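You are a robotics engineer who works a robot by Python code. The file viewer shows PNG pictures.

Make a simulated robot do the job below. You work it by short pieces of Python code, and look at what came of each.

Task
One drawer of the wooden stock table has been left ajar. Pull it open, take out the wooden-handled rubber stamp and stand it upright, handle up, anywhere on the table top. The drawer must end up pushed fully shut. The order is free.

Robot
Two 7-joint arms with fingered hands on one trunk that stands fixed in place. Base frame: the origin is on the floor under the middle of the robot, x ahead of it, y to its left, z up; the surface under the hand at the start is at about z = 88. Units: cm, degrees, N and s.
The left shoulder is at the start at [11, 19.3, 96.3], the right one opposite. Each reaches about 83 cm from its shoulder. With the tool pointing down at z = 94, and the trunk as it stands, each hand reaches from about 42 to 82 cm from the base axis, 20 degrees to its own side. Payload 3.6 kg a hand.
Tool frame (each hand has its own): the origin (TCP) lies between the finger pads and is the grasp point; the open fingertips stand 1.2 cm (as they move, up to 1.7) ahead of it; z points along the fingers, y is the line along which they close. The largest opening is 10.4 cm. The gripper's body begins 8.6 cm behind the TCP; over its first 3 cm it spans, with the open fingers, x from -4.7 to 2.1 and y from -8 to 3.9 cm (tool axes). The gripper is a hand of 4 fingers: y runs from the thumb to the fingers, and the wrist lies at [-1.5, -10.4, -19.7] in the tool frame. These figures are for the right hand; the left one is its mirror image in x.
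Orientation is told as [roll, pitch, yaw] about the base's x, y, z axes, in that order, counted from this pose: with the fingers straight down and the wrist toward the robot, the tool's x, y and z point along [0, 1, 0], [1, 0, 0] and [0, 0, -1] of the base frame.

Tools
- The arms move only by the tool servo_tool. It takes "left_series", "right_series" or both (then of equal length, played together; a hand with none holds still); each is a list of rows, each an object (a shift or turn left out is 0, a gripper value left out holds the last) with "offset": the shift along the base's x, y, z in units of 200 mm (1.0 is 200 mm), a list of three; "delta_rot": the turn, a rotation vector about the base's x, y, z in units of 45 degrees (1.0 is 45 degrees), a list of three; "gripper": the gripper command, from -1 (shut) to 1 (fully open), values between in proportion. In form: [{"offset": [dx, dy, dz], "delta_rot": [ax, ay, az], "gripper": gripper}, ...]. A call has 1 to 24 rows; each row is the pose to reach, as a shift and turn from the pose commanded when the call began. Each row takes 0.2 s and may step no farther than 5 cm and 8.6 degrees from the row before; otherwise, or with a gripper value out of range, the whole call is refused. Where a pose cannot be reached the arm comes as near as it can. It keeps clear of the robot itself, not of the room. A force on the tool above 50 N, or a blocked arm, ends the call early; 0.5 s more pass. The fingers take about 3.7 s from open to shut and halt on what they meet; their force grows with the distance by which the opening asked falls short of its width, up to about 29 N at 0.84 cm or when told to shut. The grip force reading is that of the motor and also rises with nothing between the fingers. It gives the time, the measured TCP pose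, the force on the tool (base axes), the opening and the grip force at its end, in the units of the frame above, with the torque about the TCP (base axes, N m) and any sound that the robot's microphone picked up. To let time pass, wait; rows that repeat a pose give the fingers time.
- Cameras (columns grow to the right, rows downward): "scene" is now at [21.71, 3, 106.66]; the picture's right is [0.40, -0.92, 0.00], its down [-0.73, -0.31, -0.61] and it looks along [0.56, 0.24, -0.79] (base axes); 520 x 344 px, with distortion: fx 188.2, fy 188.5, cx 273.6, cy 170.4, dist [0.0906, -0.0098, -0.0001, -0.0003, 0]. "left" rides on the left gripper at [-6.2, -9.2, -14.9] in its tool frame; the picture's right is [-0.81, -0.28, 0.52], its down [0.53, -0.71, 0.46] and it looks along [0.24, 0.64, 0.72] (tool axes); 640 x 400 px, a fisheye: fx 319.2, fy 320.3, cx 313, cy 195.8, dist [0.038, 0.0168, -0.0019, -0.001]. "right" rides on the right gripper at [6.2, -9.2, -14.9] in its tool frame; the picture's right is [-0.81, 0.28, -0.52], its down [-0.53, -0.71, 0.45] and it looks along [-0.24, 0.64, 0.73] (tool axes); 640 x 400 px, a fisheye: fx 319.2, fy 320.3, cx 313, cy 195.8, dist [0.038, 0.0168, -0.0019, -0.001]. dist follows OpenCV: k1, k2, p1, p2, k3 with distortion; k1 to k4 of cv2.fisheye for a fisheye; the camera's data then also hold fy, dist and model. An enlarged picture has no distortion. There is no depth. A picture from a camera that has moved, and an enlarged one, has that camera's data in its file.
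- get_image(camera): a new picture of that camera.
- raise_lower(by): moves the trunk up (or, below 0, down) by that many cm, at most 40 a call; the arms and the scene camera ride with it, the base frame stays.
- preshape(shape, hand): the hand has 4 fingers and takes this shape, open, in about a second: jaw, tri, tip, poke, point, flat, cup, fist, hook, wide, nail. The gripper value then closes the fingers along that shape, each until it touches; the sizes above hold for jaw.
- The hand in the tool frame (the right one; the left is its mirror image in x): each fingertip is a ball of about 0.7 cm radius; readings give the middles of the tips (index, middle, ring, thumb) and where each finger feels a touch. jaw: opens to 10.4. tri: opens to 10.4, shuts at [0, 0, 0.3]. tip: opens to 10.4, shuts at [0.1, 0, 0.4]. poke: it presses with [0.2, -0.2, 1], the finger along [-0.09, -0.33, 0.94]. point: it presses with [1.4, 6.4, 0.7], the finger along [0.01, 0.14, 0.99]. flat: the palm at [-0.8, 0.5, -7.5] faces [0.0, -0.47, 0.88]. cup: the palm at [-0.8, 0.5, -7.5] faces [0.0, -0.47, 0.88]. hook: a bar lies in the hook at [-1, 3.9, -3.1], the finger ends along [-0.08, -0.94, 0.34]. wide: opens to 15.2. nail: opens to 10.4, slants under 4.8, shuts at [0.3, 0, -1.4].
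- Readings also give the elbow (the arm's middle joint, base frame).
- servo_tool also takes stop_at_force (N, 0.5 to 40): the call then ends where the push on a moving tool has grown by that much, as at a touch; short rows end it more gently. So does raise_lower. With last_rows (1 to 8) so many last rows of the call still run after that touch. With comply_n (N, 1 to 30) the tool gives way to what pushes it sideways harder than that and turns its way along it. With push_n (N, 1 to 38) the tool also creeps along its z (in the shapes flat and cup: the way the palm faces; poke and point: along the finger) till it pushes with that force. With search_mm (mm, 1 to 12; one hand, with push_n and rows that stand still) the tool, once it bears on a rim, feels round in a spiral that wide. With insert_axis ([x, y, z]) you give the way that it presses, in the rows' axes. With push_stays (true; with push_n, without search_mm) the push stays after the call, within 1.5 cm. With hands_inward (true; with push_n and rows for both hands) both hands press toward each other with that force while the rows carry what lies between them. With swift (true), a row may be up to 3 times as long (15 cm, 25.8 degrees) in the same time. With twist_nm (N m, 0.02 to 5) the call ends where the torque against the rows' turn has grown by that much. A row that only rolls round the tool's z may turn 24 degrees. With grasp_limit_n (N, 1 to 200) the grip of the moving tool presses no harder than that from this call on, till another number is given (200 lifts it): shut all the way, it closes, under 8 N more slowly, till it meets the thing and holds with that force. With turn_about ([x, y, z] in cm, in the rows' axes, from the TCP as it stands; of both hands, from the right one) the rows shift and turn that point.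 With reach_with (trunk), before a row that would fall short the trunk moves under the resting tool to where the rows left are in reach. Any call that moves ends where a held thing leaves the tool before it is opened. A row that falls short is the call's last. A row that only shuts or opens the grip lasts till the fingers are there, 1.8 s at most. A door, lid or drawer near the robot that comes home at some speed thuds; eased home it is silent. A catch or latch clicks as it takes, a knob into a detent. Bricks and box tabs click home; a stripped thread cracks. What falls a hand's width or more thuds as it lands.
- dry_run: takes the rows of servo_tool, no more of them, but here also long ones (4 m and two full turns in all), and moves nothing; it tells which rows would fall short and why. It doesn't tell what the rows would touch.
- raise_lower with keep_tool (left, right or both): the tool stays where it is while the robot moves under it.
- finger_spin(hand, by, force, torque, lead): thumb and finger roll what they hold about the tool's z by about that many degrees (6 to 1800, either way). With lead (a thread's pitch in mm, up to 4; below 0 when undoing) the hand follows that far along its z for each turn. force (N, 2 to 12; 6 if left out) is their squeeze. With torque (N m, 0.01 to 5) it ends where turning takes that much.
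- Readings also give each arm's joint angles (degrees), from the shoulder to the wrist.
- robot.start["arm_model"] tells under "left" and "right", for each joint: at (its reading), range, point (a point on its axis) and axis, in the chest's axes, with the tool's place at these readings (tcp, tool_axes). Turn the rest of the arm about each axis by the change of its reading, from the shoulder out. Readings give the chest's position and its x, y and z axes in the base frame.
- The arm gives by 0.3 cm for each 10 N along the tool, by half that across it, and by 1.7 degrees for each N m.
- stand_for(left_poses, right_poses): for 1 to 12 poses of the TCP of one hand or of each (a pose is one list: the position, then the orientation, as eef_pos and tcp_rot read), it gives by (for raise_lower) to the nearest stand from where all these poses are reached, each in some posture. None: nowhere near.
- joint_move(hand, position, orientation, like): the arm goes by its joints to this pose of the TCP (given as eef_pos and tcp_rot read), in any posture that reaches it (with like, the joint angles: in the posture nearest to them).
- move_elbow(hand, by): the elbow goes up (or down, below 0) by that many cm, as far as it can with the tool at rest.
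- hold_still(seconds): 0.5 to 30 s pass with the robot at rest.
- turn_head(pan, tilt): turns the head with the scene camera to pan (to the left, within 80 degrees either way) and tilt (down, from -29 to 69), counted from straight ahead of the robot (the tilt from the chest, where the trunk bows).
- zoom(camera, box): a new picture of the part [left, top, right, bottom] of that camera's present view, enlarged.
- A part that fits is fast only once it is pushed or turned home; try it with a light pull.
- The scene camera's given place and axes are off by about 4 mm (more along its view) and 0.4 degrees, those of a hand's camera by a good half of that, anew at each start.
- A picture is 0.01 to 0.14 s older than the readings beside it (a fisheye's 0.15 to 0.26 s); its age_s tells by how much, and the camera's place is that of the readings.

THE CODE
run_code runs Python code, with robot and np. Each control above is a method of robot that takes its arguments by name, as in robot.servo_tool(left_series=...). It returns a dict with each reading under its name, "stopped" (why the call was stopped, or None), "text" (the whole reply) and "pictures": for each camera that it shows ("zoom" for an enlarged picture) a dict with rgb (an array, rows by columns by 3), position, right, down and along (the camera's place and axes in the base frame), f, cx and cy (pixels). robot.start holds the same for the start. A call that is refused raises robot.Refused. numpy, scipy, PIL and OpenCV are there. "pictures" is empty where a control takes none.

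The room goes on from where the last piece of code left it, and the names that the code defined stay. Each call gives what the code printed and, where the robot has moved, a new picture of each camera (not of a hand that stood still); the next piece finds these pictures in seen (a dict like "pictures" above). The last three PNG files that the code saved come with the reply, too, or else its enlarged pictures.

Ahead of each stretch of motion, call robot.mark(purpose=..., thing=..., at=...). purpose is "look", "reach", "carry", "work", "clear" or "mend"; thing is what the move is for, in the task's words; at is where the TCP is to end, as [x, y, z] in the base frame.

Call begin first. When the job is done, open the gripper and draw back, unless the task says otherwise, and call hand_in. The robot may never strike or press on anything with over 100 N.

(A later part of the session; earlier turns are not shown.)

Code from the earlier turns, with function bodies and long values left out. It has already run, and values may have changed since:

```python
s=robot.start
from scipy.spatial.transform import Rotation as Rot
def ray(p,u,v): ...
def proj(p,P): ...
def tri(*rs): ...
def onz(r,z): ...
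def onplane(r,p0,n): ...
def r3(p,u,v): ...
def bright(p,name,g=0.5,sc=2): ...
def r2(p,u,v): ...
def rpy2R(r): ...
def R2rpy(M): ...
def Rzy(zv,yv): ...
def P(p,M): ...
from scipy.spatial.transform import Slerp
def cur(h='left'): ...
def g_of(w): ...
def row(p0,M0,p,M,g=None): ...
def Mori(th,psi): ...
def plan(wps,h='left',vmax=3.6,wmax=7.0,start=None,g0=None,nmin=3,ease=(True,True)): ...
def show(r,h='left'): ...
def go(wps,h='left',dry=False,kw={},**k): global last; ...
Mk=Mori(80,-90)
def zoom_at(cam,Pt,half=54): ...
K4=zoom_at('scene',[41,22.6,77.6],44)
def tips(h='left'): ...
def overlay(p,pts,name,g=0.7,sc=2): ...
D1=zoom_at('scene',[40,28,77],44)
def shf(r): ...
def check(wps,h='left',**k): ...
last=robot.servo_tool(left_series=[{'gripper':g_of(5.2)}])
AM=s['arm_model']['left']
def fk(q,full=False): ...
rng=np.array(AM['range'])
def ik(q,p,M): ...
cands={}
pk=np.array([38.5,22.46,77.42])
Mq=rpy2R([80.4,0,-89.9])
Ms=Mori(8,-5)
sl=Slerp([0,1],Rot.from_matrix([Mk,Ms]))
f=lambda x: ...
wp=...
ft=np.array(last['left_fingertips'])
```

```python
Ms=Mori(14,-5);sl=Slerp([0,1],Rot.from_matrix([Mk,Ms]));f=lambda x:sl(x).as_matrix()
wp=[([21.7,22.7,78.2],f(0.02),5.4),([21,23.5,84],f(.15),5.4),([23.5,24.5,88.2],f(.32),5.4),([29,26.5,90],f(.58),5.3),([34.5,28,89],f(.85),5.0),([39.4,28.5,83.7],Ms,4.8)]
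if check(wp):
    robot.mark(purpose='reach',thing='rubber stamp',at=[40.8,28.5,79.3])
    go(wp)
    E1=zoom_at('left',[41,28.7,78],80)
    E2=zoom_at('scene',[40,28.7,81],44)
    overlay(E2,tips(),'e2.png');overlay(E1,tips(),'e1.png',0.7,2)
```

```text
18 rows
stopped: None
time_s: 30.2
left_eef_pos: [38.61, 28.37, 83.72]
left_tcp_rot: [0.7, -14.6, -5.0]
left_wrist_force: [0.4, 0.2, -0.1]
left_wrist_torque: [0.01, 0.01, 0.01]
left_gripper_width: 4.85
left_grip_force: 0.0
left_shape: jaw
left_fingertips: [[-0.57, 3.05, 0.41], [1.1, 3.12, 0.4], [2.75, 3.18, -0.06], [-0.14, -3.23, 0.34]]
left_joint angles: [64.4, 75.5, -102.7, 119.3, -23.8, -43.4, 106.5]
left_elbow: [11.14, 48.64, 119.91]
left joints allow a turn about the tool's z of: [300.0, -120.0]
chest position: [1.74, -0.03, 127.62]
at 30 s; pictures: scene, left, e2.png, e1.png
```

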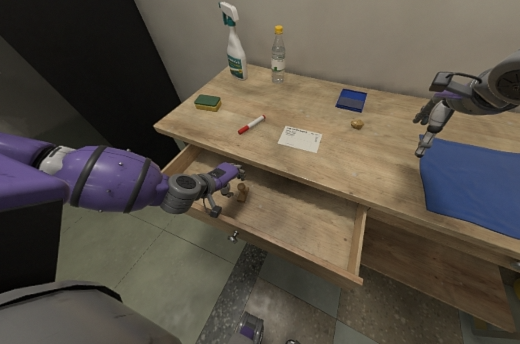

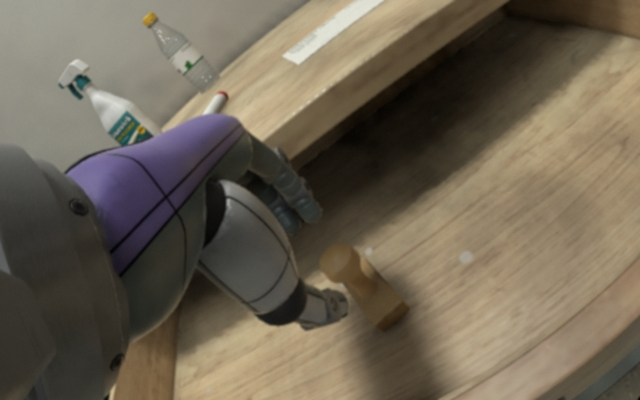

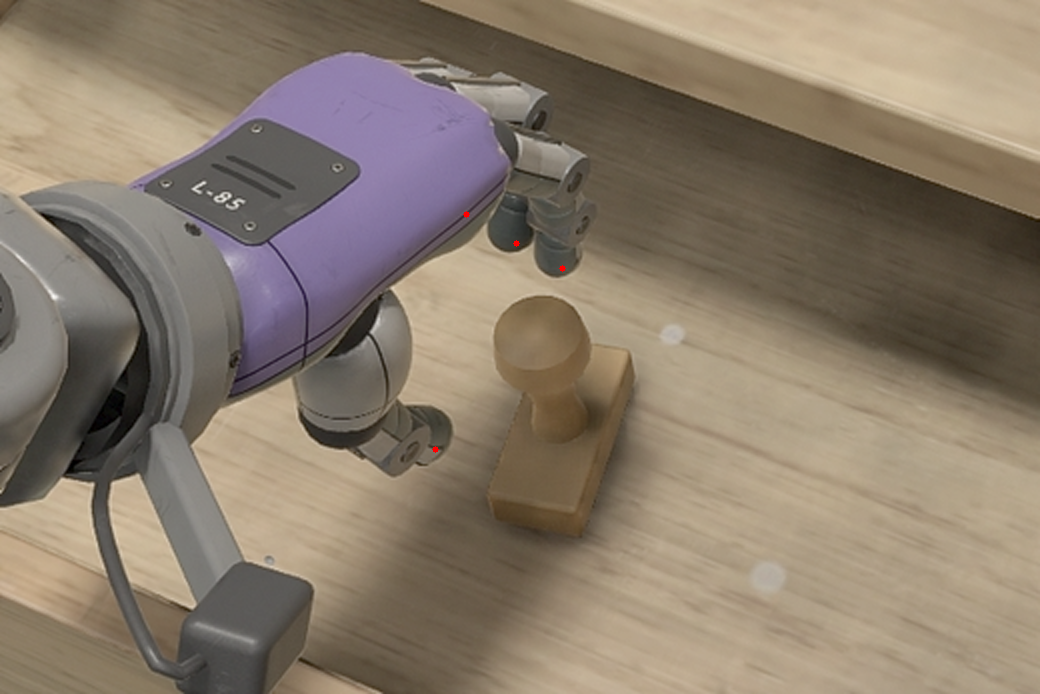

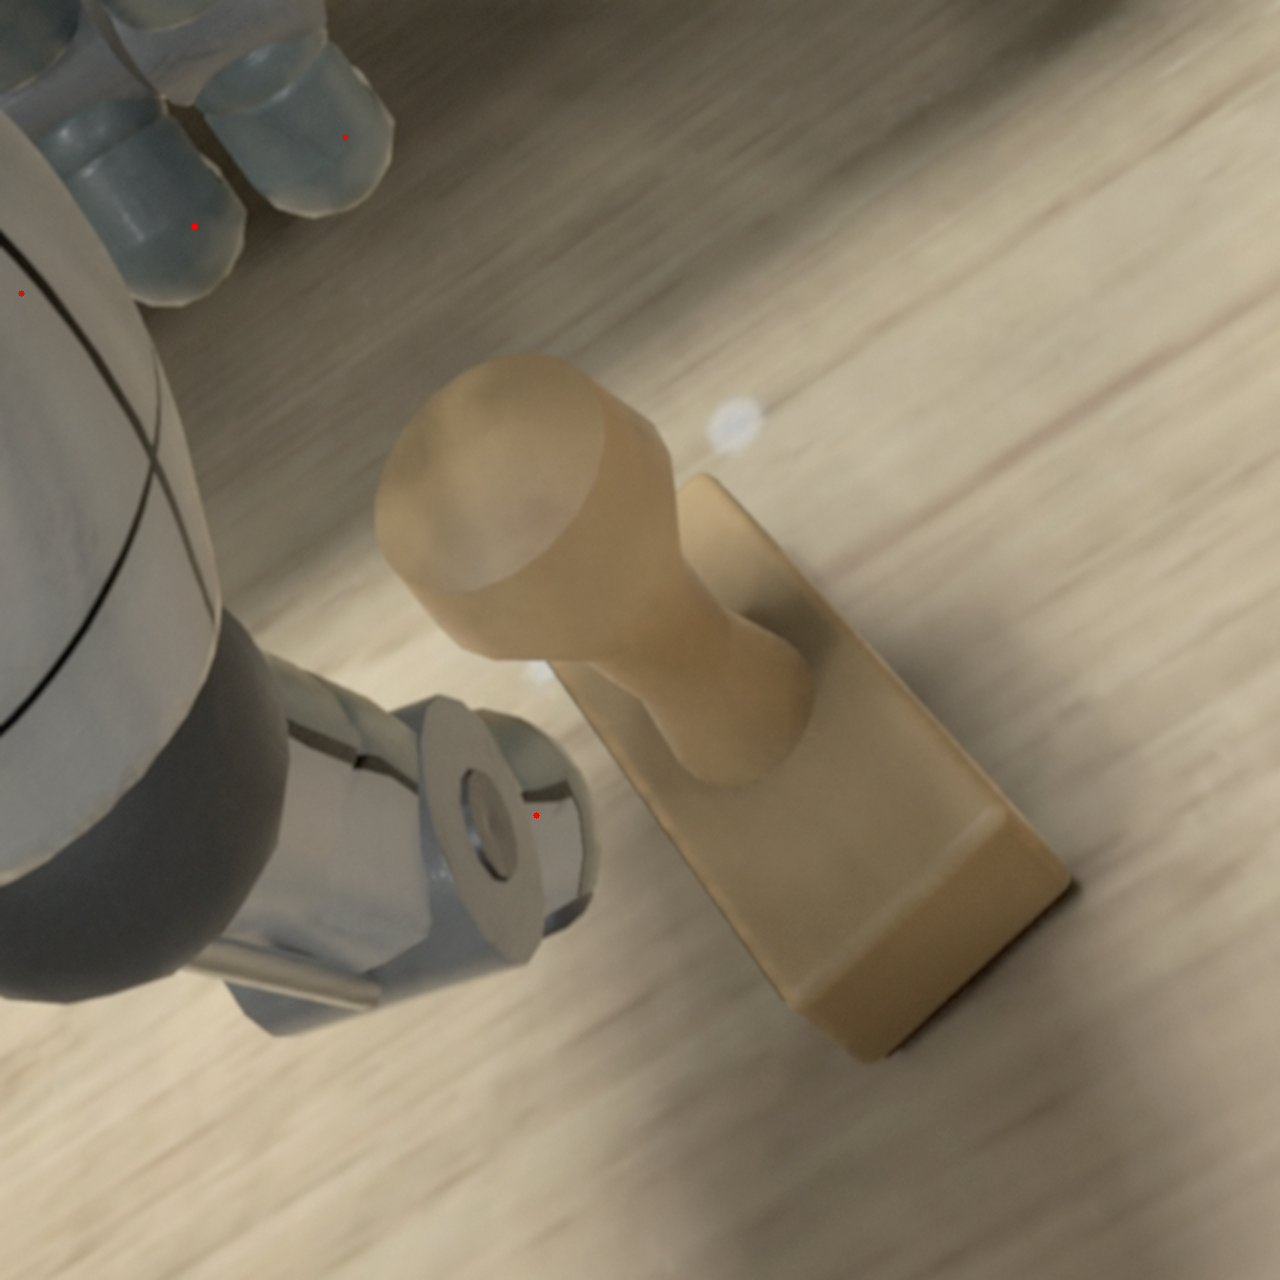

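```python
for oS,oL in (((0,0),(0,0)),((5,15),(0,0)),((5,15),(18,0))):
    print(oS,oL)
    for nm,qs,ql in (('NL',(489,494),(790,1004)),('NR',(577,509),(1004,808)),('FR',(629,349),(706,476)),('ring',(539,333),(492,473)),('equator',(542,348),(535,520)),('spot',(672,334),(735,425))):
        print('  ',nm,tri(r2(E2,qs[0]+oS[0],qs[1]+oS[1]),r2(E1,ql[0]+oL[0],ql[1]+oL[1])))
for zz in (74.5,75,75.5):
    c=[onz(r2(E1,*q),zz) for q in ((790,1004),(1004,808),(706,476))]
    print(zz,(c[0]+c[2])/2,np.linalg.norm(c[0]-c[1]),np.linalg.norm(c[2]-c[1]))
    ax=((c[0]+c[2])/2,np.array([0,0,1.]))
    print('   ',tri(ax,r2(E1,492,473)),tri(ax,r2(E1,545,525)),tri(ax,r2(E1,640,610)),tri(ax,r2(E1,685,655)))
```

```text
(0, 0) (0, 0)
   NL (array([38.27, 29.73, 74.51]), [0.04, 0.04])
   NR (array([38.86, 26.86, 74.55]), [0.07, 0.07])
   FR (array([44.94, 28.21, 74.31]), [0.11, 0.11])
   ring (array([41.59, 28.94, 79.7 ]), [0.06, 0.06])
   equator (array([41.61, 28.99, 78.79]), [0.05, 0.05])
   spot (array([47.06, 27.9 , 72.47]), [0.06, 0.06])
(5, 15) (0, 0)
   NL (array([37.88, 29.42, 74.84]), [0.21, 0.21])
   NR (array([38.71, 26.7 , 74.43]), [0.18, 0.18])
   FR (array([44.49, 27.92, 74.59]), [0.14, 0.14])
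   ring (array([41.06, 28.59, 80.09]), [0.15, 0.15])
   equator (array([41.08, 28.64, 79.19]), [0.16, 0.16])
   spot (array([46.61, 27.62, 72.72]), [0.2, 0.2])
(5, 15) (18, 0)
   NL (array([37.81, 29.31, 74.9 ]), [0.12, 0.12])
   NR (array([38.58, 26.58, 74.58]), [0.1, 0.1])
   FR (array([44.45, 27.82, 74.55]), [0.04, 0.04])
   ring (array([41.08, 28.54, 79.99]), [0.07, 0.07])
   equator (array([41.09, 28.59, 79.09]), [0.08, 0.08])
   spot (array([46.56, 27.52, 72.69]), [0.08, 0.08])
74.5 [41.47 28.89 74.5 ] 2.942734883162749 5.990889764183784
    (array([41.47, 28.87, 79.77]), [0.02, 0.02]) (array([41.47, 28.88, 78.75]), [0.01, 0.01]) (array([41.47, 28.86, 76.87]), [0.03, 0.03]) (array([41.47, 28.87, 75.88]), [0.02, 0.02])
75 [41.09 28.76 75.  ] 2.873396172437898 5.849728365404705
    (array([41.09, 28.74, 80.15]), [0.02, 0.02]) (array([41.09, 28.75, 79.15]), [0.01, 0.01]) (array([41.09, 28.73, 77.32]), [0.03, 0.03]) (array([41.09, 28.74, 76.34]), [0.02, 0.02])
75.5 [40.71 28.63 75.5 ] 2.8040574617130454 5.708566966625641
    (array([40.71, 28.61, 80.53]), [0.02, 0.02]) (array([40.71, 28.62, 79.55]), [0.01, 0.01]) (array([40.71, 28.6 , 77.76]), [0.02, 0.02]) (array([40.71, 28.61, 76.81]), [0.01, 0.01])
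at 30 s; pictures: none, as the robot has not moved
```

```python
Cg=np.array([41.1,28.6,79.2]);pg=Cg-Ms@np.array([0.2,0,-0.05]);print(pg)
robot.mark(purpose='reach',thing='rubber stamp',at=[float(x) for x in pg])
wp=[(pg+[-0.55,0,2.5],Ms,None),(pg,Ms,None)]
if check(wp):
    go(wp,vmax=1.2,kw=dict(stop_at_force=4))
    if not last['stopped']:
        last=robot.servo_tool(left_series=[{'gripper':-1}],grasp_limit_n=7);show(last)
    F1=zoom_at('left',[41,28.7,78],85)
    F2=zoom_at('scene',[41,28.7,79],44)
    bright(F2,'f2.png',0.7);bright(F1,'f1.png',0.7,2)
```

```text
[41.1  28.4  79.15]
7 rows
stopped: None
time_s: 32.9
left_eef_pos: [40.97, 28.36, 78.95]
left_tcp_rot: [1.2, -14.4, -5.4]
left_wrist_force: [0.0, 0.4, -0.2]
left_wrist_torque: [0.01, 0.0, -0.01]
left_gripper_width: 4.85
left_grip_force: 0.0
left_shape: jaw
left_fingertips: [[-0.57, 3.05, 0.41], [1.1, 3.12, 0.4], [2.75, 3.18, -0.06], [-0.14, -3.23, 0.34]]
left_joint angles: [60.7, 67.2, -100.8, 107.1, -27.0, -40.8, 110.4]
left_elbow: [13.53, 46.98, 116.01]
left joints allow a turn about the tool's z of: [300.0, -150.0]
chest position: [1.74, -0.04, 127.62]
stopped: None
time_s: 34.7
left_eef_pos: [40.97, 28.36, 78.97]
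left_tcp_rot: [1.3, -14.4, -5.3]
left_wrist_force: [-0.5, 0.9, -0.3]
left_mean force: [0.33, -0.2, 0.05]
left_wrist_torque: [0.03, 0.02, 0.0]
left_gripper_width: 2.07
left_grip_force: 5.1
left_shape: jaw
left_fingertips: [[-0.65, 1.85, 0.35], [1.05, 1.86, 0.47], [2.73, 1.32, -0.05], [0.03, -1.82, 0.35]]
left_touch: [[-0.43, 1.25, 0.36], [0.94, 1.27, 0.32], -, [0.1, -1.28, 0.21]]
left_joint angles: [60.7, 67.2, -100.8, 107.2, -27.0, -40.9, 110.4]
left_elbow: [13.53, 46.98, 116.01]
left joints allow a turn about the tool's z of: [300.0, -150.0]
chest position: [1.73, -0.04, 127.62]
at 35 s; pictures: scene, left, f2.png, f1.png
```

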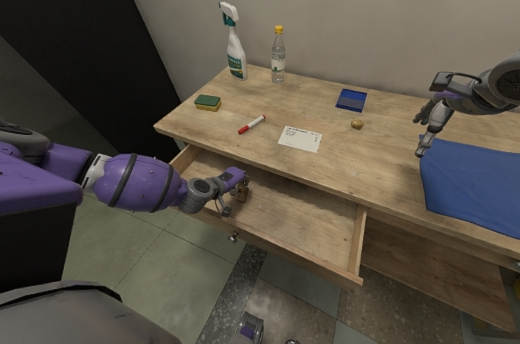

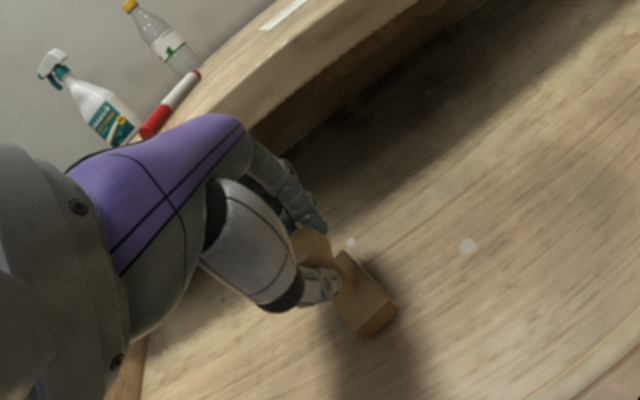

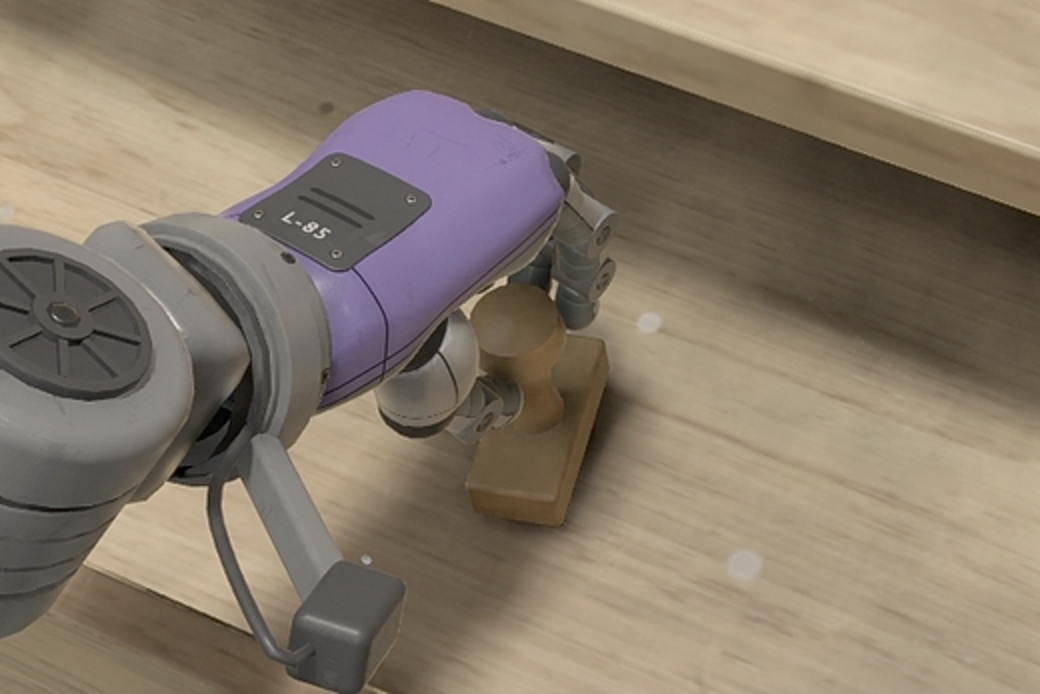

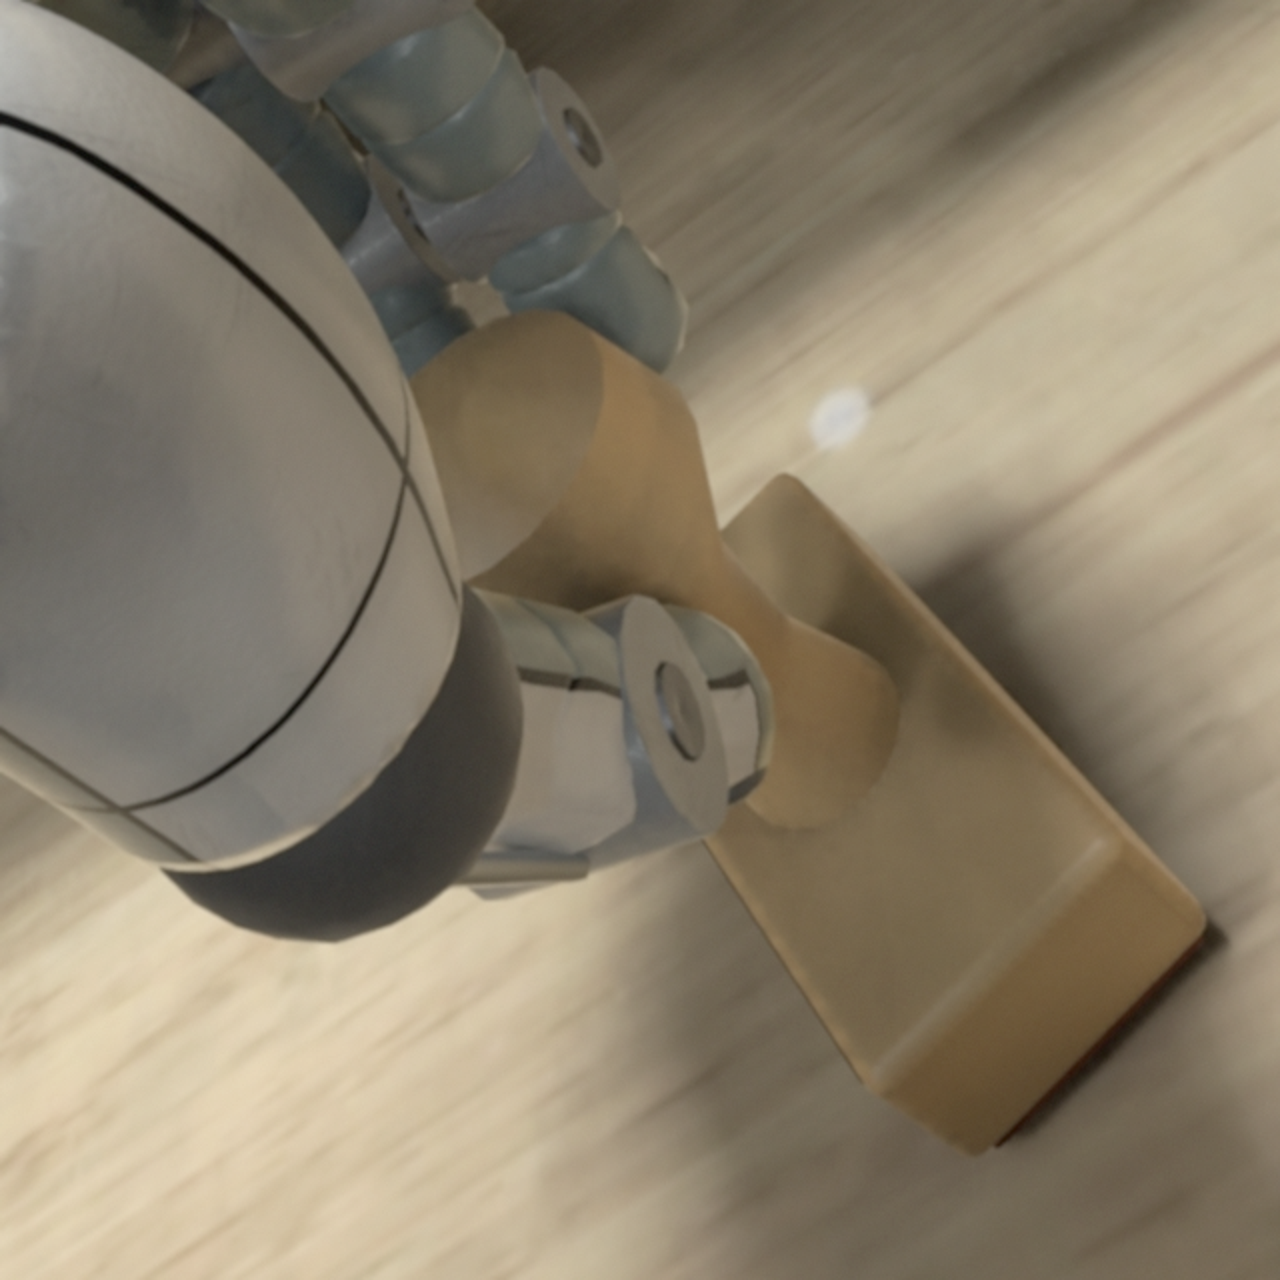

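```python
p0,Mg=cur()
robot.mark(purpose='carry',thing='rubber stamp',at=[56.5,28.4,94.4])
wp=[([40.4,28.4,82],Mg,None),([40.0,28.4,90],Mg,None),([42,28.4,96.5],Mg,None),([48,28.4,98.5],Mg,None),([54.5,28.4,97.7],Mg,None),([56.5,28.4,95.8],Mg,None)]
if check(wp,vmax=2.4):
    go(wp,vmax=2.4)
    G1=zoom_at('left',cur()[0]+[0,0.3,-1],85)
    G2=zoom_at('scene',[56.5,28.7,93],44)
    bright(G2,'g2.png',0.7);bright(G1,'g1.png',0.7,2)
```

```text
17 rows
stopped: None
time_s: 38.6
left_eef_pos: [56.6, 28.4, 95.88]
left_tcp_rot: [1.1, -14.0, -5.3]
left_wrist_force: [-0.7, 0.8, -0.5]
left_wrist_torque: [-0.01, -0.01, 0.02]
left_gripper_width: 2.12
left_grip_force: 5.2
left_shape: jaw
left_fingertips: [[-0.6, 1.7, 0.47], [1.08, 1.66, 0.33], [2.68, 1.24, -0.02], [0.03, -1.87, 0.27]]
left_touch: [[-0.3, 1.28, 0.21], [0.91, 1.3, 0.18], -, [0.02, -1.25, 0.28]]
left_joint angles: [89.8, 64.4, -95.1, 102.1, 29.7, -37.3, 65.0]
left_elbow: [18.97, 46.24, 122.17]
left joints allow a turn about the tool's z of: [20.0, -160.0]
chest position: [1.75, -0.04, 127.59]
at 39 s; pictures: scene, left, g2.png, g1.png
```

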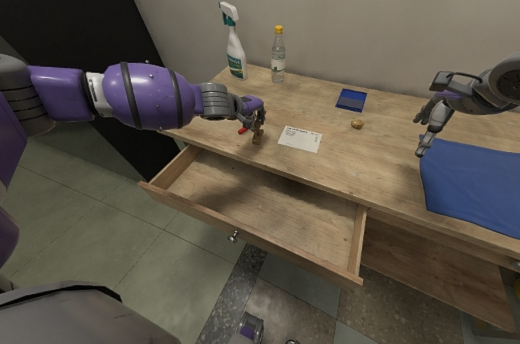

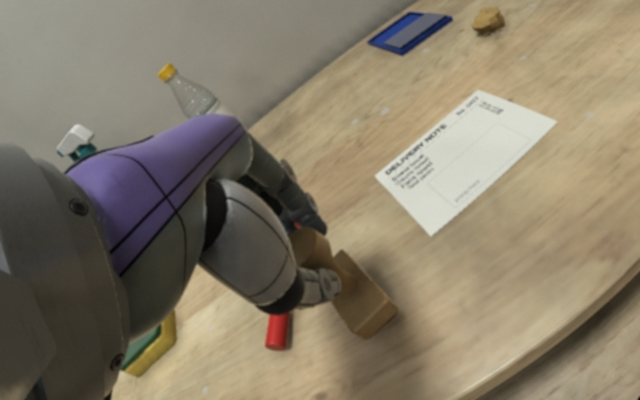

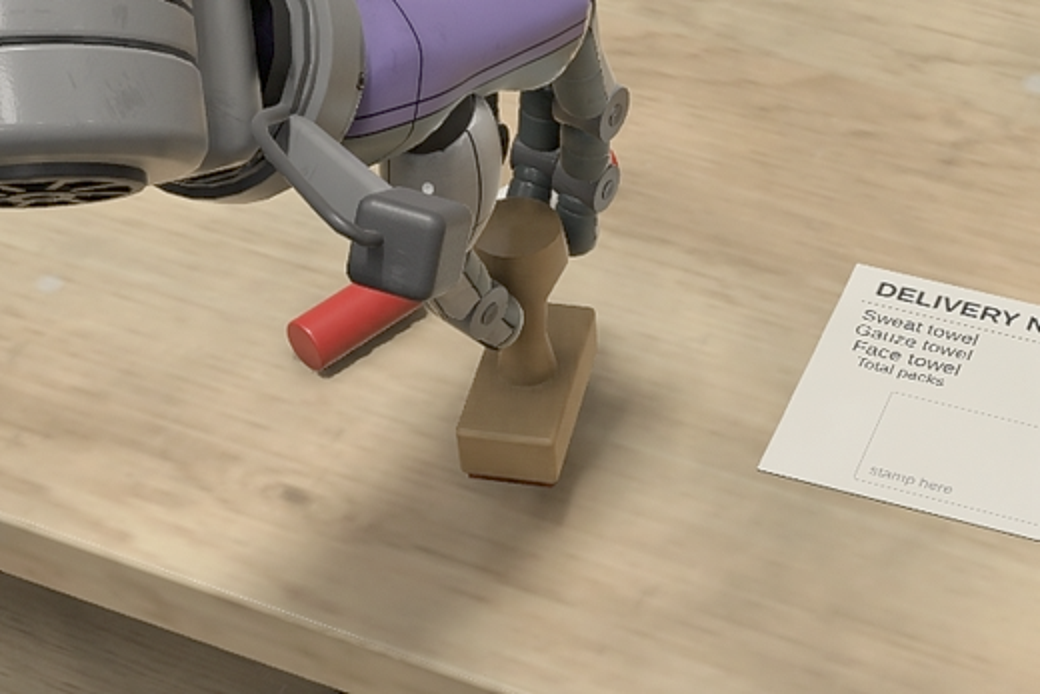

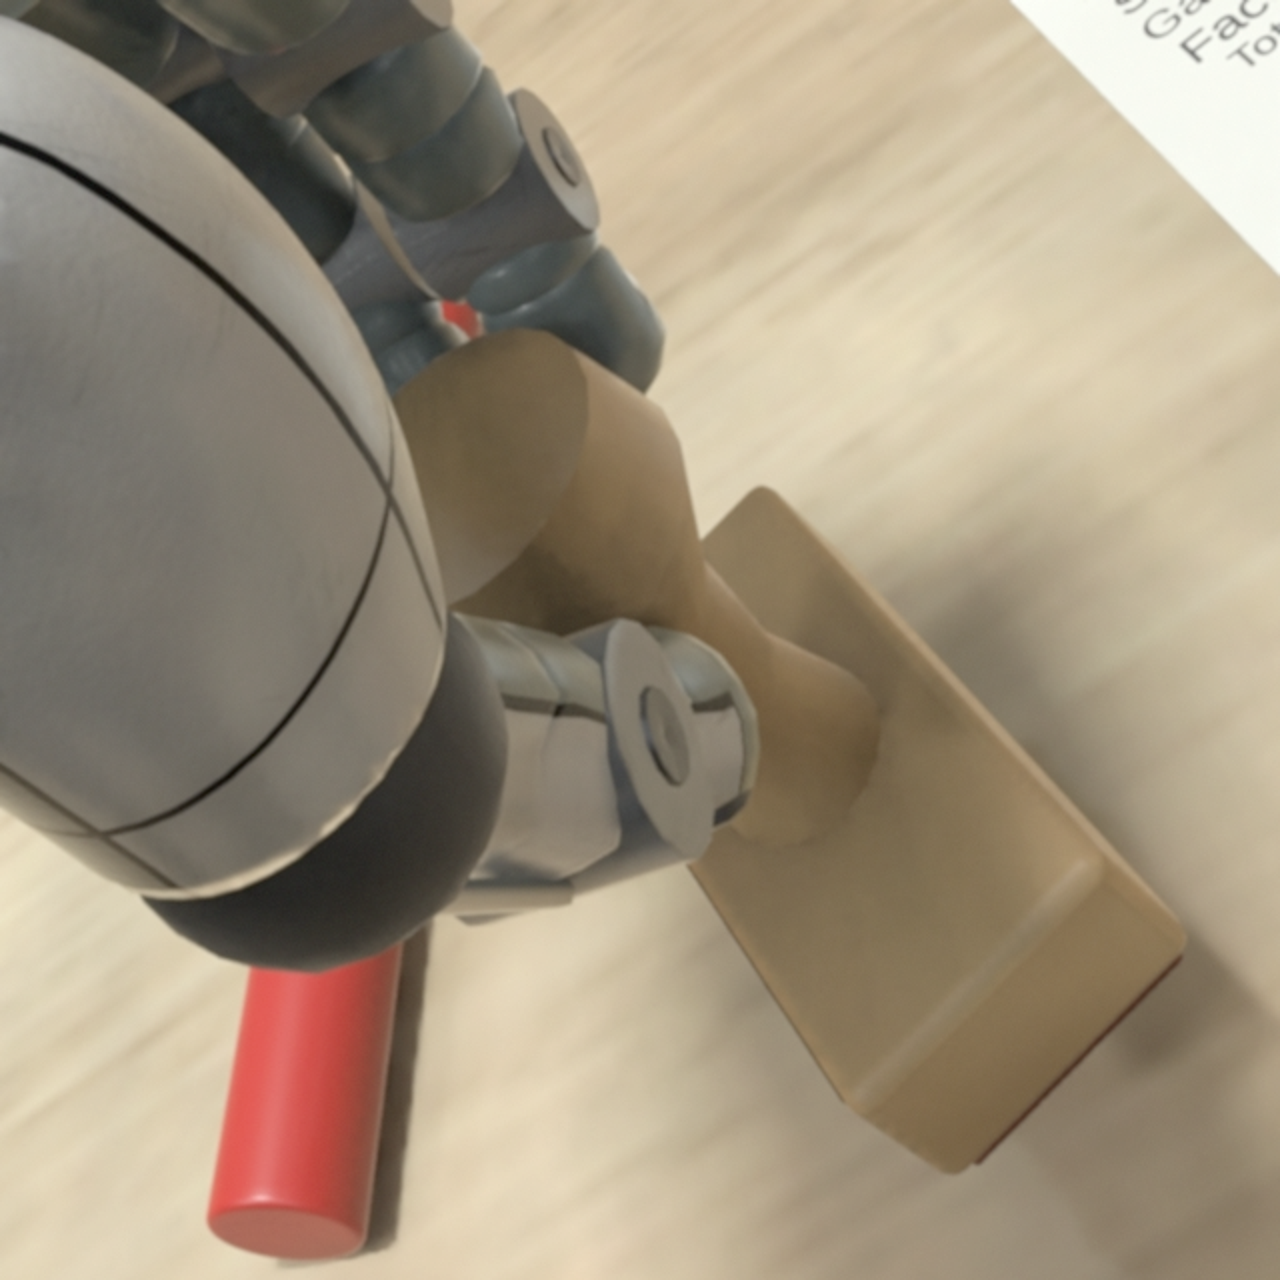

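```python
last=robot.servo_tool(left_series=[{'offset':[0,0,-0.22*(i+1)/20]} for i in range(10)],stop_at_force=2)
show(last)
G3=zoom_at('scene',[56.5,28.7,93],44);G4=zoom_at('left',cur()[0]+[0,0.3,-1],85)
bright(G3,'g3.png',0.7);bright(G4,'g4.png',0.7,1)
```

```text
stopped: None
time_s: 41.1
left_eef_pos: [56.39, 28.47, 93.72]
left_tcp_rot: [1.1, -14.0, -5.2]
left_wrist_force: [0.2, -0.5, -0.9]
left_wrist_torque: [0.03, 0.01, 0.01]
left_gripper_width: 1.78
left_grip_force: 5.1
left_shape: jaw
left_fingertips: [[-0.57, 1.4, 0.33], [1.08, 1.49, 0.27], [2.68, 1.24, -0.02], [0.13, -1.45, 0.23]]
left_touch: [[-0.39, 0.9, 0.02], [0.74, 1.08, -0.01], -, [0.23, -0.92, -0.26]]
left_joint angles: [86.4, 63.2, -94.6, 99.8, 25.9, -35.5, 67.5]
left_elbow: [19.19, 45.66, 120.88]
left joints allow a turn about the tool's z of: [20.0, -170.0]
chest position: [1.75, -0.04, 127.59]
at 41 s; pictures: scene, left, g3.png, g4.png
```

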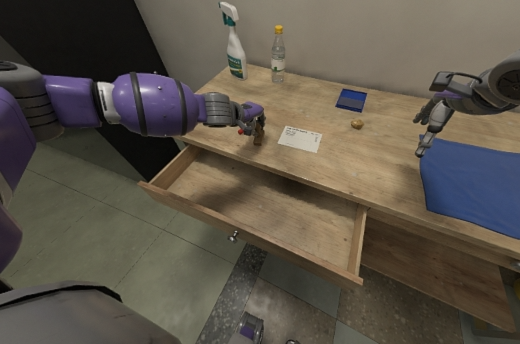

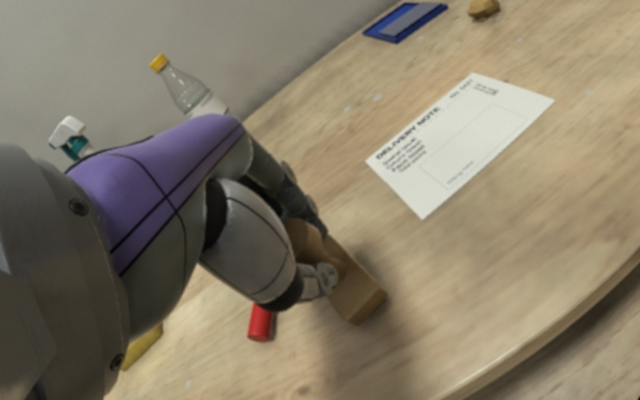

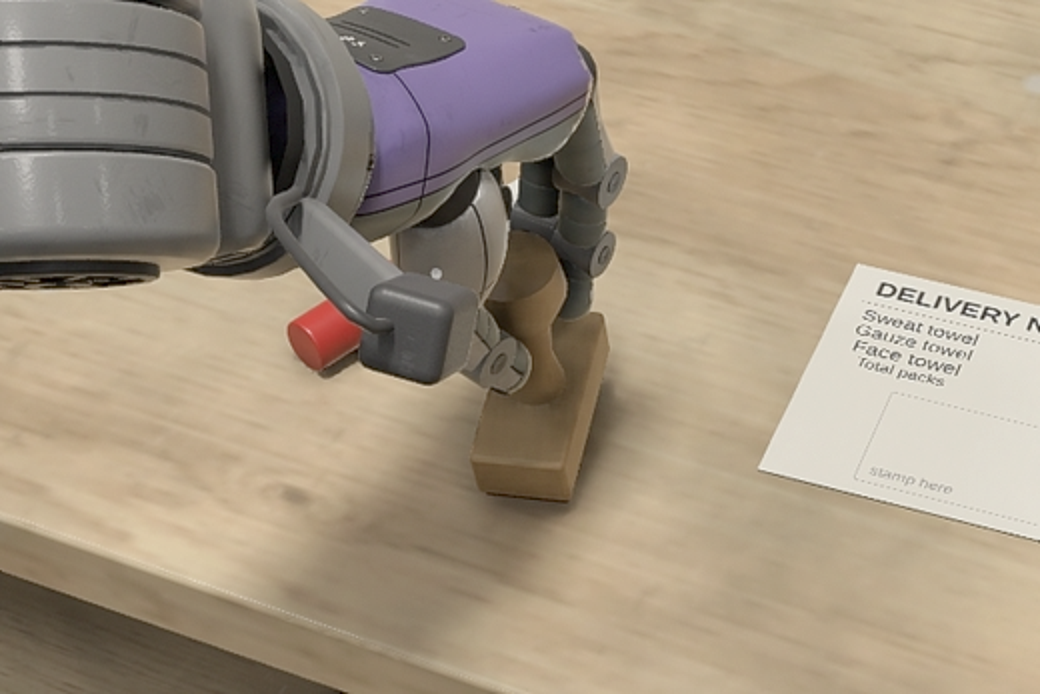

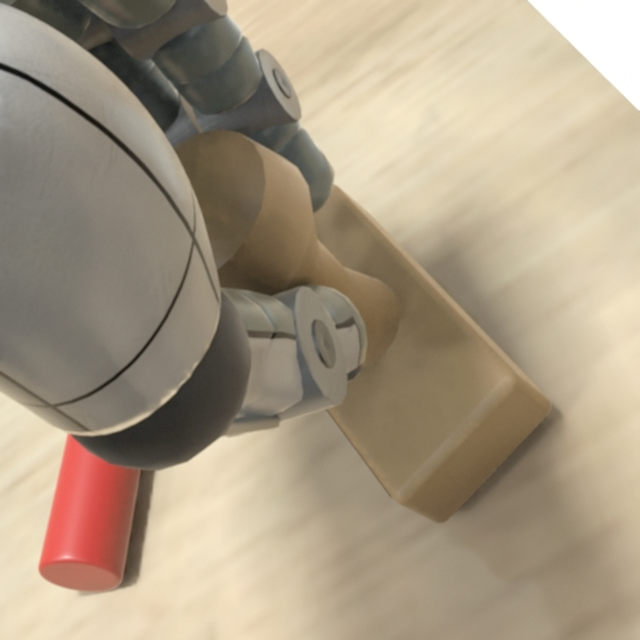

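```python
from scipy.optimize import least_squares
mod={'NL':[-3,1.45,2],'NR':[-3,-1.45,2],'FR':[3,-1.45,2],'ring':[0,0,7.3],'NLb':[-3,1.45,0.35],'NRb':[-3,-1.45,0.35]}
def fit(obs,x0):
    def res(x):
        Mx=Rot.from_euler('xyz',x[3:],degrees=True).as_matrix()
        return np.concatenate([np.cross(x[:3]+Mx@mod[k]-o,d) for k,(o,d) in obs])
    r_=least_squares(res,x0);x=r_.x;Mx=Rot.from_euler('xyz',x[3:],degrees=True).as_matrix()
    print('pose',x,'rms',np.sqrt(np.mean(r_.fun**2)).round(3),'bottom z',[round((x[:3]+Mx@[a,b,0])[2],2) for a in (-2.9,2.9) for b in (1.35,-1.35)])
    return x
def sc_(p,**k): return [(n,r2(p,q[0]+5,q[1]+15)) for n,q in k.items()]
def lf_(p,m=1,**k): return [(n,r2(p,q[0]*m+18,q[1]*m)) for n,q in k.items()]
fit(sc_(E2,NL=(489,494),NR=(577,509),FR=(629,349),ring=(539,333))+lf_(E1,NL=(790,1004),NR=(1004,808),FR=(706,476),ring=(492,473),NLb=(868,1064),NRb=(1073,880)),[41,28,73,0,0,12])
fit(sc_(G2,NL=(456,431),NR=(554,441),FR=(595,308),ring=(517,229),NLb=(462,472),NRb=(558,482))+lf_(G1,NL=(850,1108),NR=(1098,865),FR=(764,484),NLb=(955,1176),NRb=(1188,942)),[56,28,89,0,0,12])
fit(sc_(G3,NL=(472,459),NR=(566,466),FR=(604,314),ring=(520,270),NLb=(479,492),NRb=(571,500))+lf_(G4,2,NL=(397,500),NR=(516,378),FR=(334,183),NLb=(443,523),NRb=(552,407)),[56,28,89,0,0,12])
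Lg=robot.get_image(camera='left')['pictures']['left']
print('note BL',tri(r2(G3,758+5,469+15),ray(Lg,422.5,219)),'TL',tri(r2(G3,857+5,264+15),ray(Lg,365,161)))
```

```text
pose [41.24 28.65 72.59  0.44 -0.66 11.76] rms 0.051 bottom z [np.float64(72.56), np.float64(72.54), np.float64(72.63), np.float64(72.61)]
pose [56.94 28.75 89.39  0.52 -0.37 13.35] rms 0.064 bottom z [np.float64(89.39), np.float64(89.36), np.float64(89.42), np.float64(89.4)]
pose [58.01 28.91 88.02 -0.23 -9.25 13.95] rms 0.079 bottom z [np.float64(87.54), np.float64(87.55), np.float64(88.48), np.float64(88.49)]
note BL (array([59.92, 22.12, 87.04]), [0.06, 0.06]) TL (array([70.69, 22.9 , 87.1 ]), [0.15, 0.15])
at 41 s; pictures: none, as the robot has not moved
```

```python
ax=np.array([-np.sin(np.radians(14)),np.cos(np.radians(14)),0])
robot.mark(purpose='carry',thing='rubber stamp',at=[57.3,28.7,93.4])
rows=[{'offset':[0,0,-0.05*k/20],'delta_rot':[float(x) for x in ax*8.6*k/45]} for k in (0.2,0.5,0.8,1)]
print(robot.dry_run(left_series=[{'offset':[0.9/20,0.2/20,-0.3/20],'delta_rot':rows[-1]['delta_rot']}])['text'])
last=robot.servo_tool(left_series=rows,turn_about=[-1.2,-0.25,-6.17],stop_at_force=5);show(last)
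H1=zoom_at('scene',[56.5,28.7,93],44);H2=zoom_at('left',cur()[0]+[0,0.3,-1],85)
bright(H1,'h1.png',0.7);bright(H2,'h2.png',0.7,1)
```

```text
every row is in reach
left fingertips at the last pose, as now bent (base frame): [[58.8, 28.1, 93.3], [59.0, 29.7, 93.2], [58.8, 31.3, 93.5], [55.9, 28.9, 92.9]]
stopped: None
time_s: 42.3
left_eef_pos: [57.4, 28.69, 93.39]
left_tcp_rot: [-1.4, -6.0, -4.9]
left_wrist_force: [0.0, 0.2, 0.5]
left_wrist_torque: [-0.02, 0.01, -0.03]
left_gripper_width: 1.51
left_grip_force: 4.3
left_shape: jaw
left_fingertips: [[-0.56, 1.15, 0.3], [1.14, 1.28, 0.29], [2.68, 1.0, 0.07], [0.03, -1.41, 0.15]]
left_touch: [[-0.2, 0.86, -0.04], [0.9, 0.95, 0.06], -, [0.21, -0.85, -0.21]]
left_joint angles: [93.1, 59.4, -99.2, 92.1, 47.9, -35.2, 52.4]
left_elbow: [21.39, 44.47, 122.28]
left joints allow a turn about the tool's z of: [10.0, -140.0]
chest position: [1.76, -0.04, 127.59]
at 42 s; pictures: scene, left, h1.png, h2.png
```

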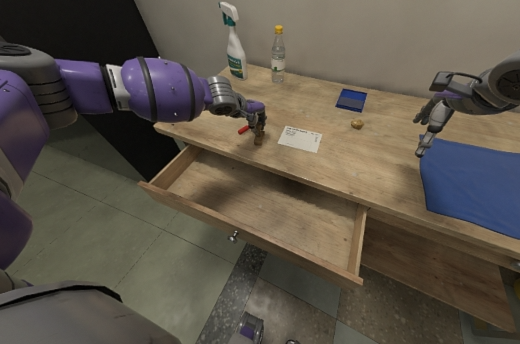

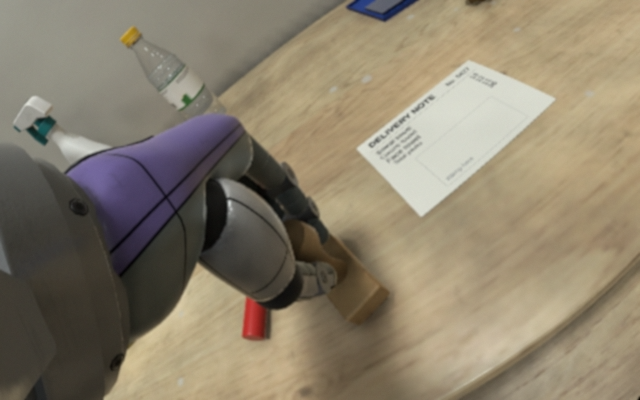

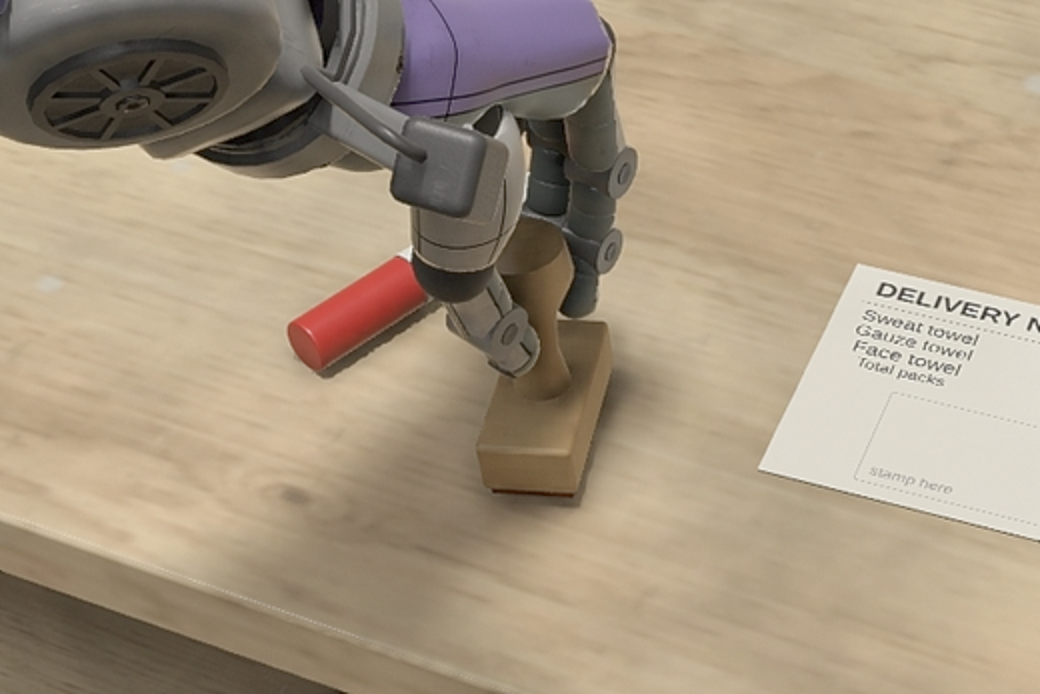

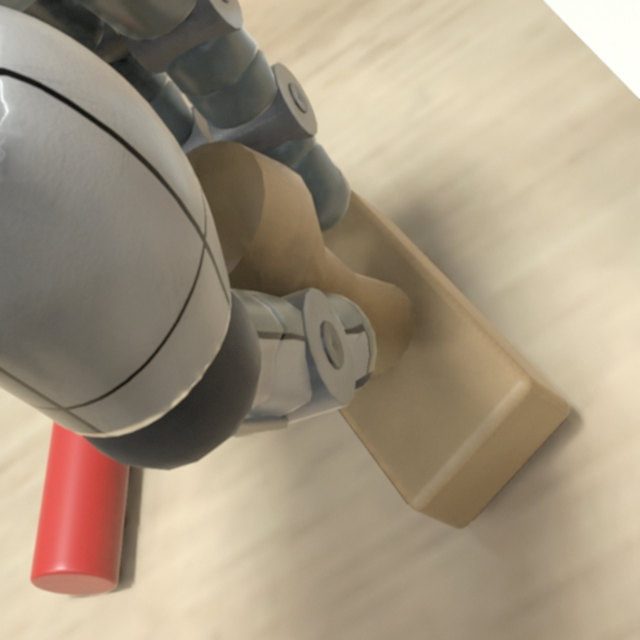

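```python
fit(sc_(H1,NL=(476,449),NR=(571,453),FR=(607,323),ring=(529,250),NLb=(484,487),NRb=(577,492))+lf_(H2,2,NL=(415,508),NR=(532,381),NLb=(461,529),NRb=(572,408)),[56,28,89,0,0,12])
for th,psi in ((70,-60),(70,-80),(60,-40),(80,-90)):
    p0,M0=cur();Mc=Mori(th,psi);sl=Slerp([0,1],Rot.from_matrix([M0,Mc]));f=lambda x:sl(x).as_matrix()
    wp=[(p0+[-0.3,0,4.5],M0,None),([51,28.5,100],f(.03),None),([38,27,96],f(.15),None),([26,24.5,90],f(.45),None),([20,23,85],f(.8),None),([20,22.6,78],Mc,None)]
    print(th,psi,len(plan(wp)[0]),check(wp),check(wp+[([49.5,22.6,78],Mc,None)]))
Kn=zoom_at('scene',[24,22.6,77.6],44);bright(Kn,'kn.png',0.7)
```

```text
pose [57.78 28.58 88.09 -1.61 -0.38 14.03] rms 0.066 bottom z [np.float64(88.03), np.float64(88.11), np.float64(88.07), np.float64(88.15)]
70 -60 20 True True
70 -80 22 True True
60 -40 19 True True
left hand would fall short: row 10, 11 (row 10: joint 4 at its end (1 is at the shoulder); short by 1.2 cm and 2.0 degrees; another posture of the arm reaches the last pose; with reach_with the robot looks for a place from which the rows are in reach)
left fingertips at the last pose, as now bent (base frame): [[20.2, 21.4, 77.4], [20.4, 21.3, 79.0], [20.4, 21.6, 80.7], [20.2, 24.0, 78.0]]
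left hand would fall short: row 5 (row 5: joint 4 at its end (1 is at the shoulder); short by 1.2 cm and 2.0 degrees; another posture of the arm reaches the last pose; with reach_with the robot looks for a place from which the rows are in reach)
left fingertips at the last pose, as now bent (base frame): [[48.6, 21.4, 77.4], [48.9, 21.3, 79.0], [48.9, 21.6, 80.7], [48.6, 24.0, 78.0]]
80 -90 23 False False
at 42 s; pictures: scene, kn.png
```

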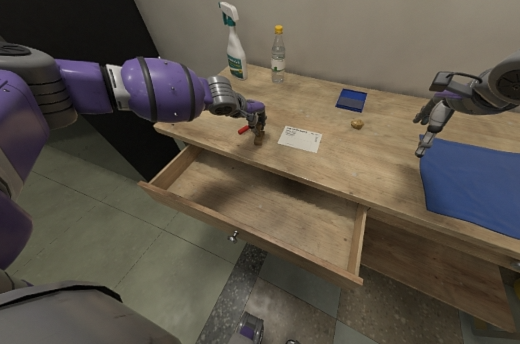

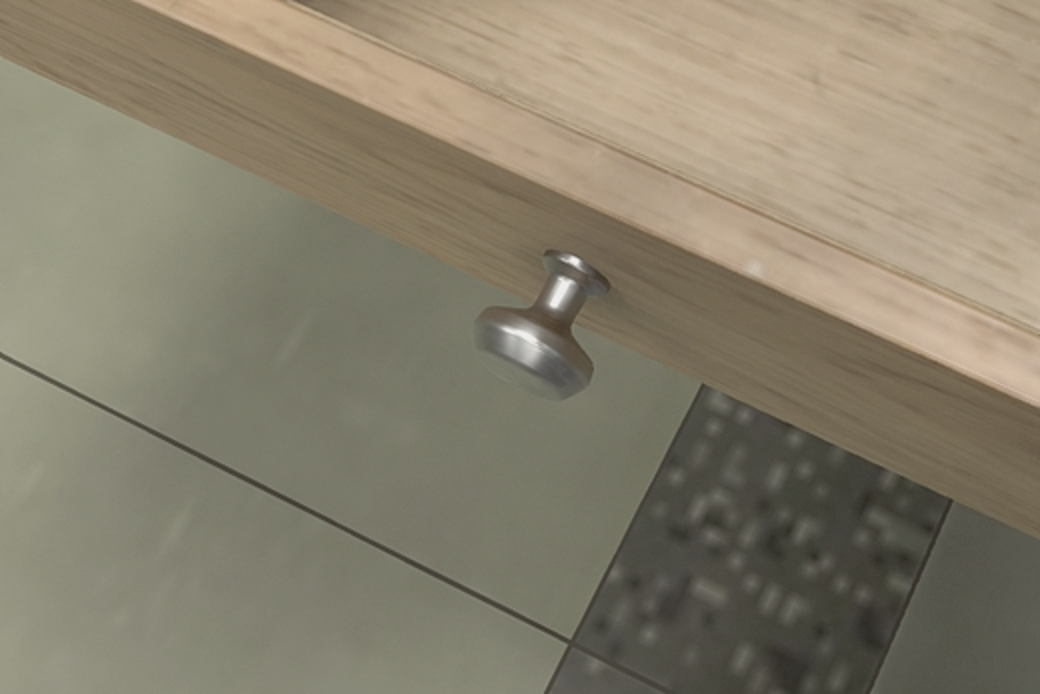

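```python
robot.mark(purpose='clear',thing='rubber stamp',at=[57,28.7,98.5])
last=robot.servo_tool(left_series=[{'offset':[0,0,-0.2/20]},{'offset':[0,0,-0.2/20],'gripper':g_of(5.6)}]);show(last)
H3=zoom_at('scene',[56.5,28.7,93],44);bright(H3,'h3.png',0.7)
p0,M0=cur();Mc=Mori(79,-85);sl=Slerp([0,1],Rot.from_matrix([M0,Mc]));f=lambda x:sl(x).as_matrix()
wp=[(p0+[-0.2,0,4.6],M0,None),([52,28.5,100],f(.02),None),([40,27,95.5],f(.1),None),([28,24.5,89.5],f(.32),None),([21.5,23,85.5],f(.6),None),([21.5,22.6,80.5],f(.86),None),([23,22.6,77],Mc,None)]
print(check(wp),check(wp+[([52.5,22.6,77],Mc,None)]))
ft=np.array(last['left_fingertips']);kn=np.array([[-0.8,5.3,-3.3],[1.2,5.4,-3.3],[3.2,5,-4.2],[0,-4.5,-5.2]])
for p,M,g in plan(wp)[0]:
    T=np.r_[ft,kn]@M.T+p
    dd=np.hypot(np.maximum(0,np.maximum(26.1-T[:,0],T[:,0]-29)),np.maximum(0,T[:,2]-84.1)).min()-0.8
    dk=np.linalg.norm(T-[24.2,22.6,77.7],axis=1).min()-2.4
    print(p,'front clearance',dd.round(1),'knob',dk.round(1),'tips zmin',T[:,2].min().round(1))
```

```text
stopped: None
time_s: 43.9
left_eef_pos: [57.52, 28.72, 93.26]
left_tcp_rot: [-1.3, -6.1, -4.9]
left_wrist_force: [0.3, -0.7, -0.3]
left_wrist_torque: [0.05, -0.01, 0.05]
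left_gripper_width: 5.43
left_grip_force: 0.0
left_shape: jaw
left_fingertips: [[-0.61, 3.55, 0.37], [1.15, 3.51, 0.38], [2.64, 3.58, -0.01], [-0.03, -3.48, 0.28]]
left_joint angles: [92.8, 59.3, -99.1, 92.0, 47.4, -35.0, 52.7]
left_elbow: [21.54, 44.46, 122.2]
left joints allow a turn about the tool's z of: [10.0, -140.0]
chest position: [1.75, -0.04, 127.59]
True True
[57.51 28.72 94.46] front clearance 26.1 knob 32.1 tips zmin 93.8
[57.42 28.72 96.85] front clearance 27.0 knob 33.3 tips zmin 96.2
[55.29 28.65 99.32] front clearance 26.3 knob 32.9 tips zmin 98.6
[ 51.78  28.49 100.  ] front clearance 23.8 knob 30.6 tips zmin 99.3
[48.28 28.18 99.31] front clearance 20.7 knob 27.6 tips zmin 98.5
[44.99 27.76 97.92] front clearance 17.3 knob 24.3 tips zmin 97.1
[41.8  27.28 96.33] front clearance 14.0 knob 21.0 tips zmin 95.4
[38.56 26.76 94.86] front clearance 10.8 knob 17.8 tips zmin 93.9
[35.35 26.13 93.35] front clearance 7.9 knob 14.8 tips zmin 92.2
[32.2  25.45 91.76] front clearance 5.6 knob 12.0 tips zmin 90.5
[29.25 24.78 90.2 ] front clearance 3.9 knob 9.6 tips zmin 88.8
[26.89 24.26 88.92] front clearance 3.0 knob 8.0 tips zmin 87.5
[24.74 23.81 87.94] front clearance 3.6 knob 7.1 tips zmin 86.5
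[22.95 23.44 87.09] front clearance 3.0 knob 6.8 tips zmin 85.6
[21.78 23.14 86.22] front clearance 2.8 knob 6.4 tips zmin 84.8
[21.5  22.95 85.18] front clearance 2.5 knob 5.7 tips zmin 83.8
[21.5  22.81 84.01] front clearance 2.2 knob 4.7 tips zmin 82.7
[21.5  22.69 82.74] front clearance 1.9 knob 3.8 tips zmin 81.6
[21.5  22.61 81.38] front clearance 2.1 knob 3.0 tips zmin 80.4
[21.58 22.6  79.91] front clearance 2.4 knob 2.2 tips zmin 79.1
[22.17 22.6  78.51] front clearance 2.2 knob 1.5 tips zmin 77.9
[22.72 22.6  77.51] front clearance 1.8 knob 1.2 tips zmin 77.1
[23.  22.6 77. ] front clearance 1.7 knob 1.1 tips zmin 76.6
at 44 s; pictures: scene, left, h3.png
```

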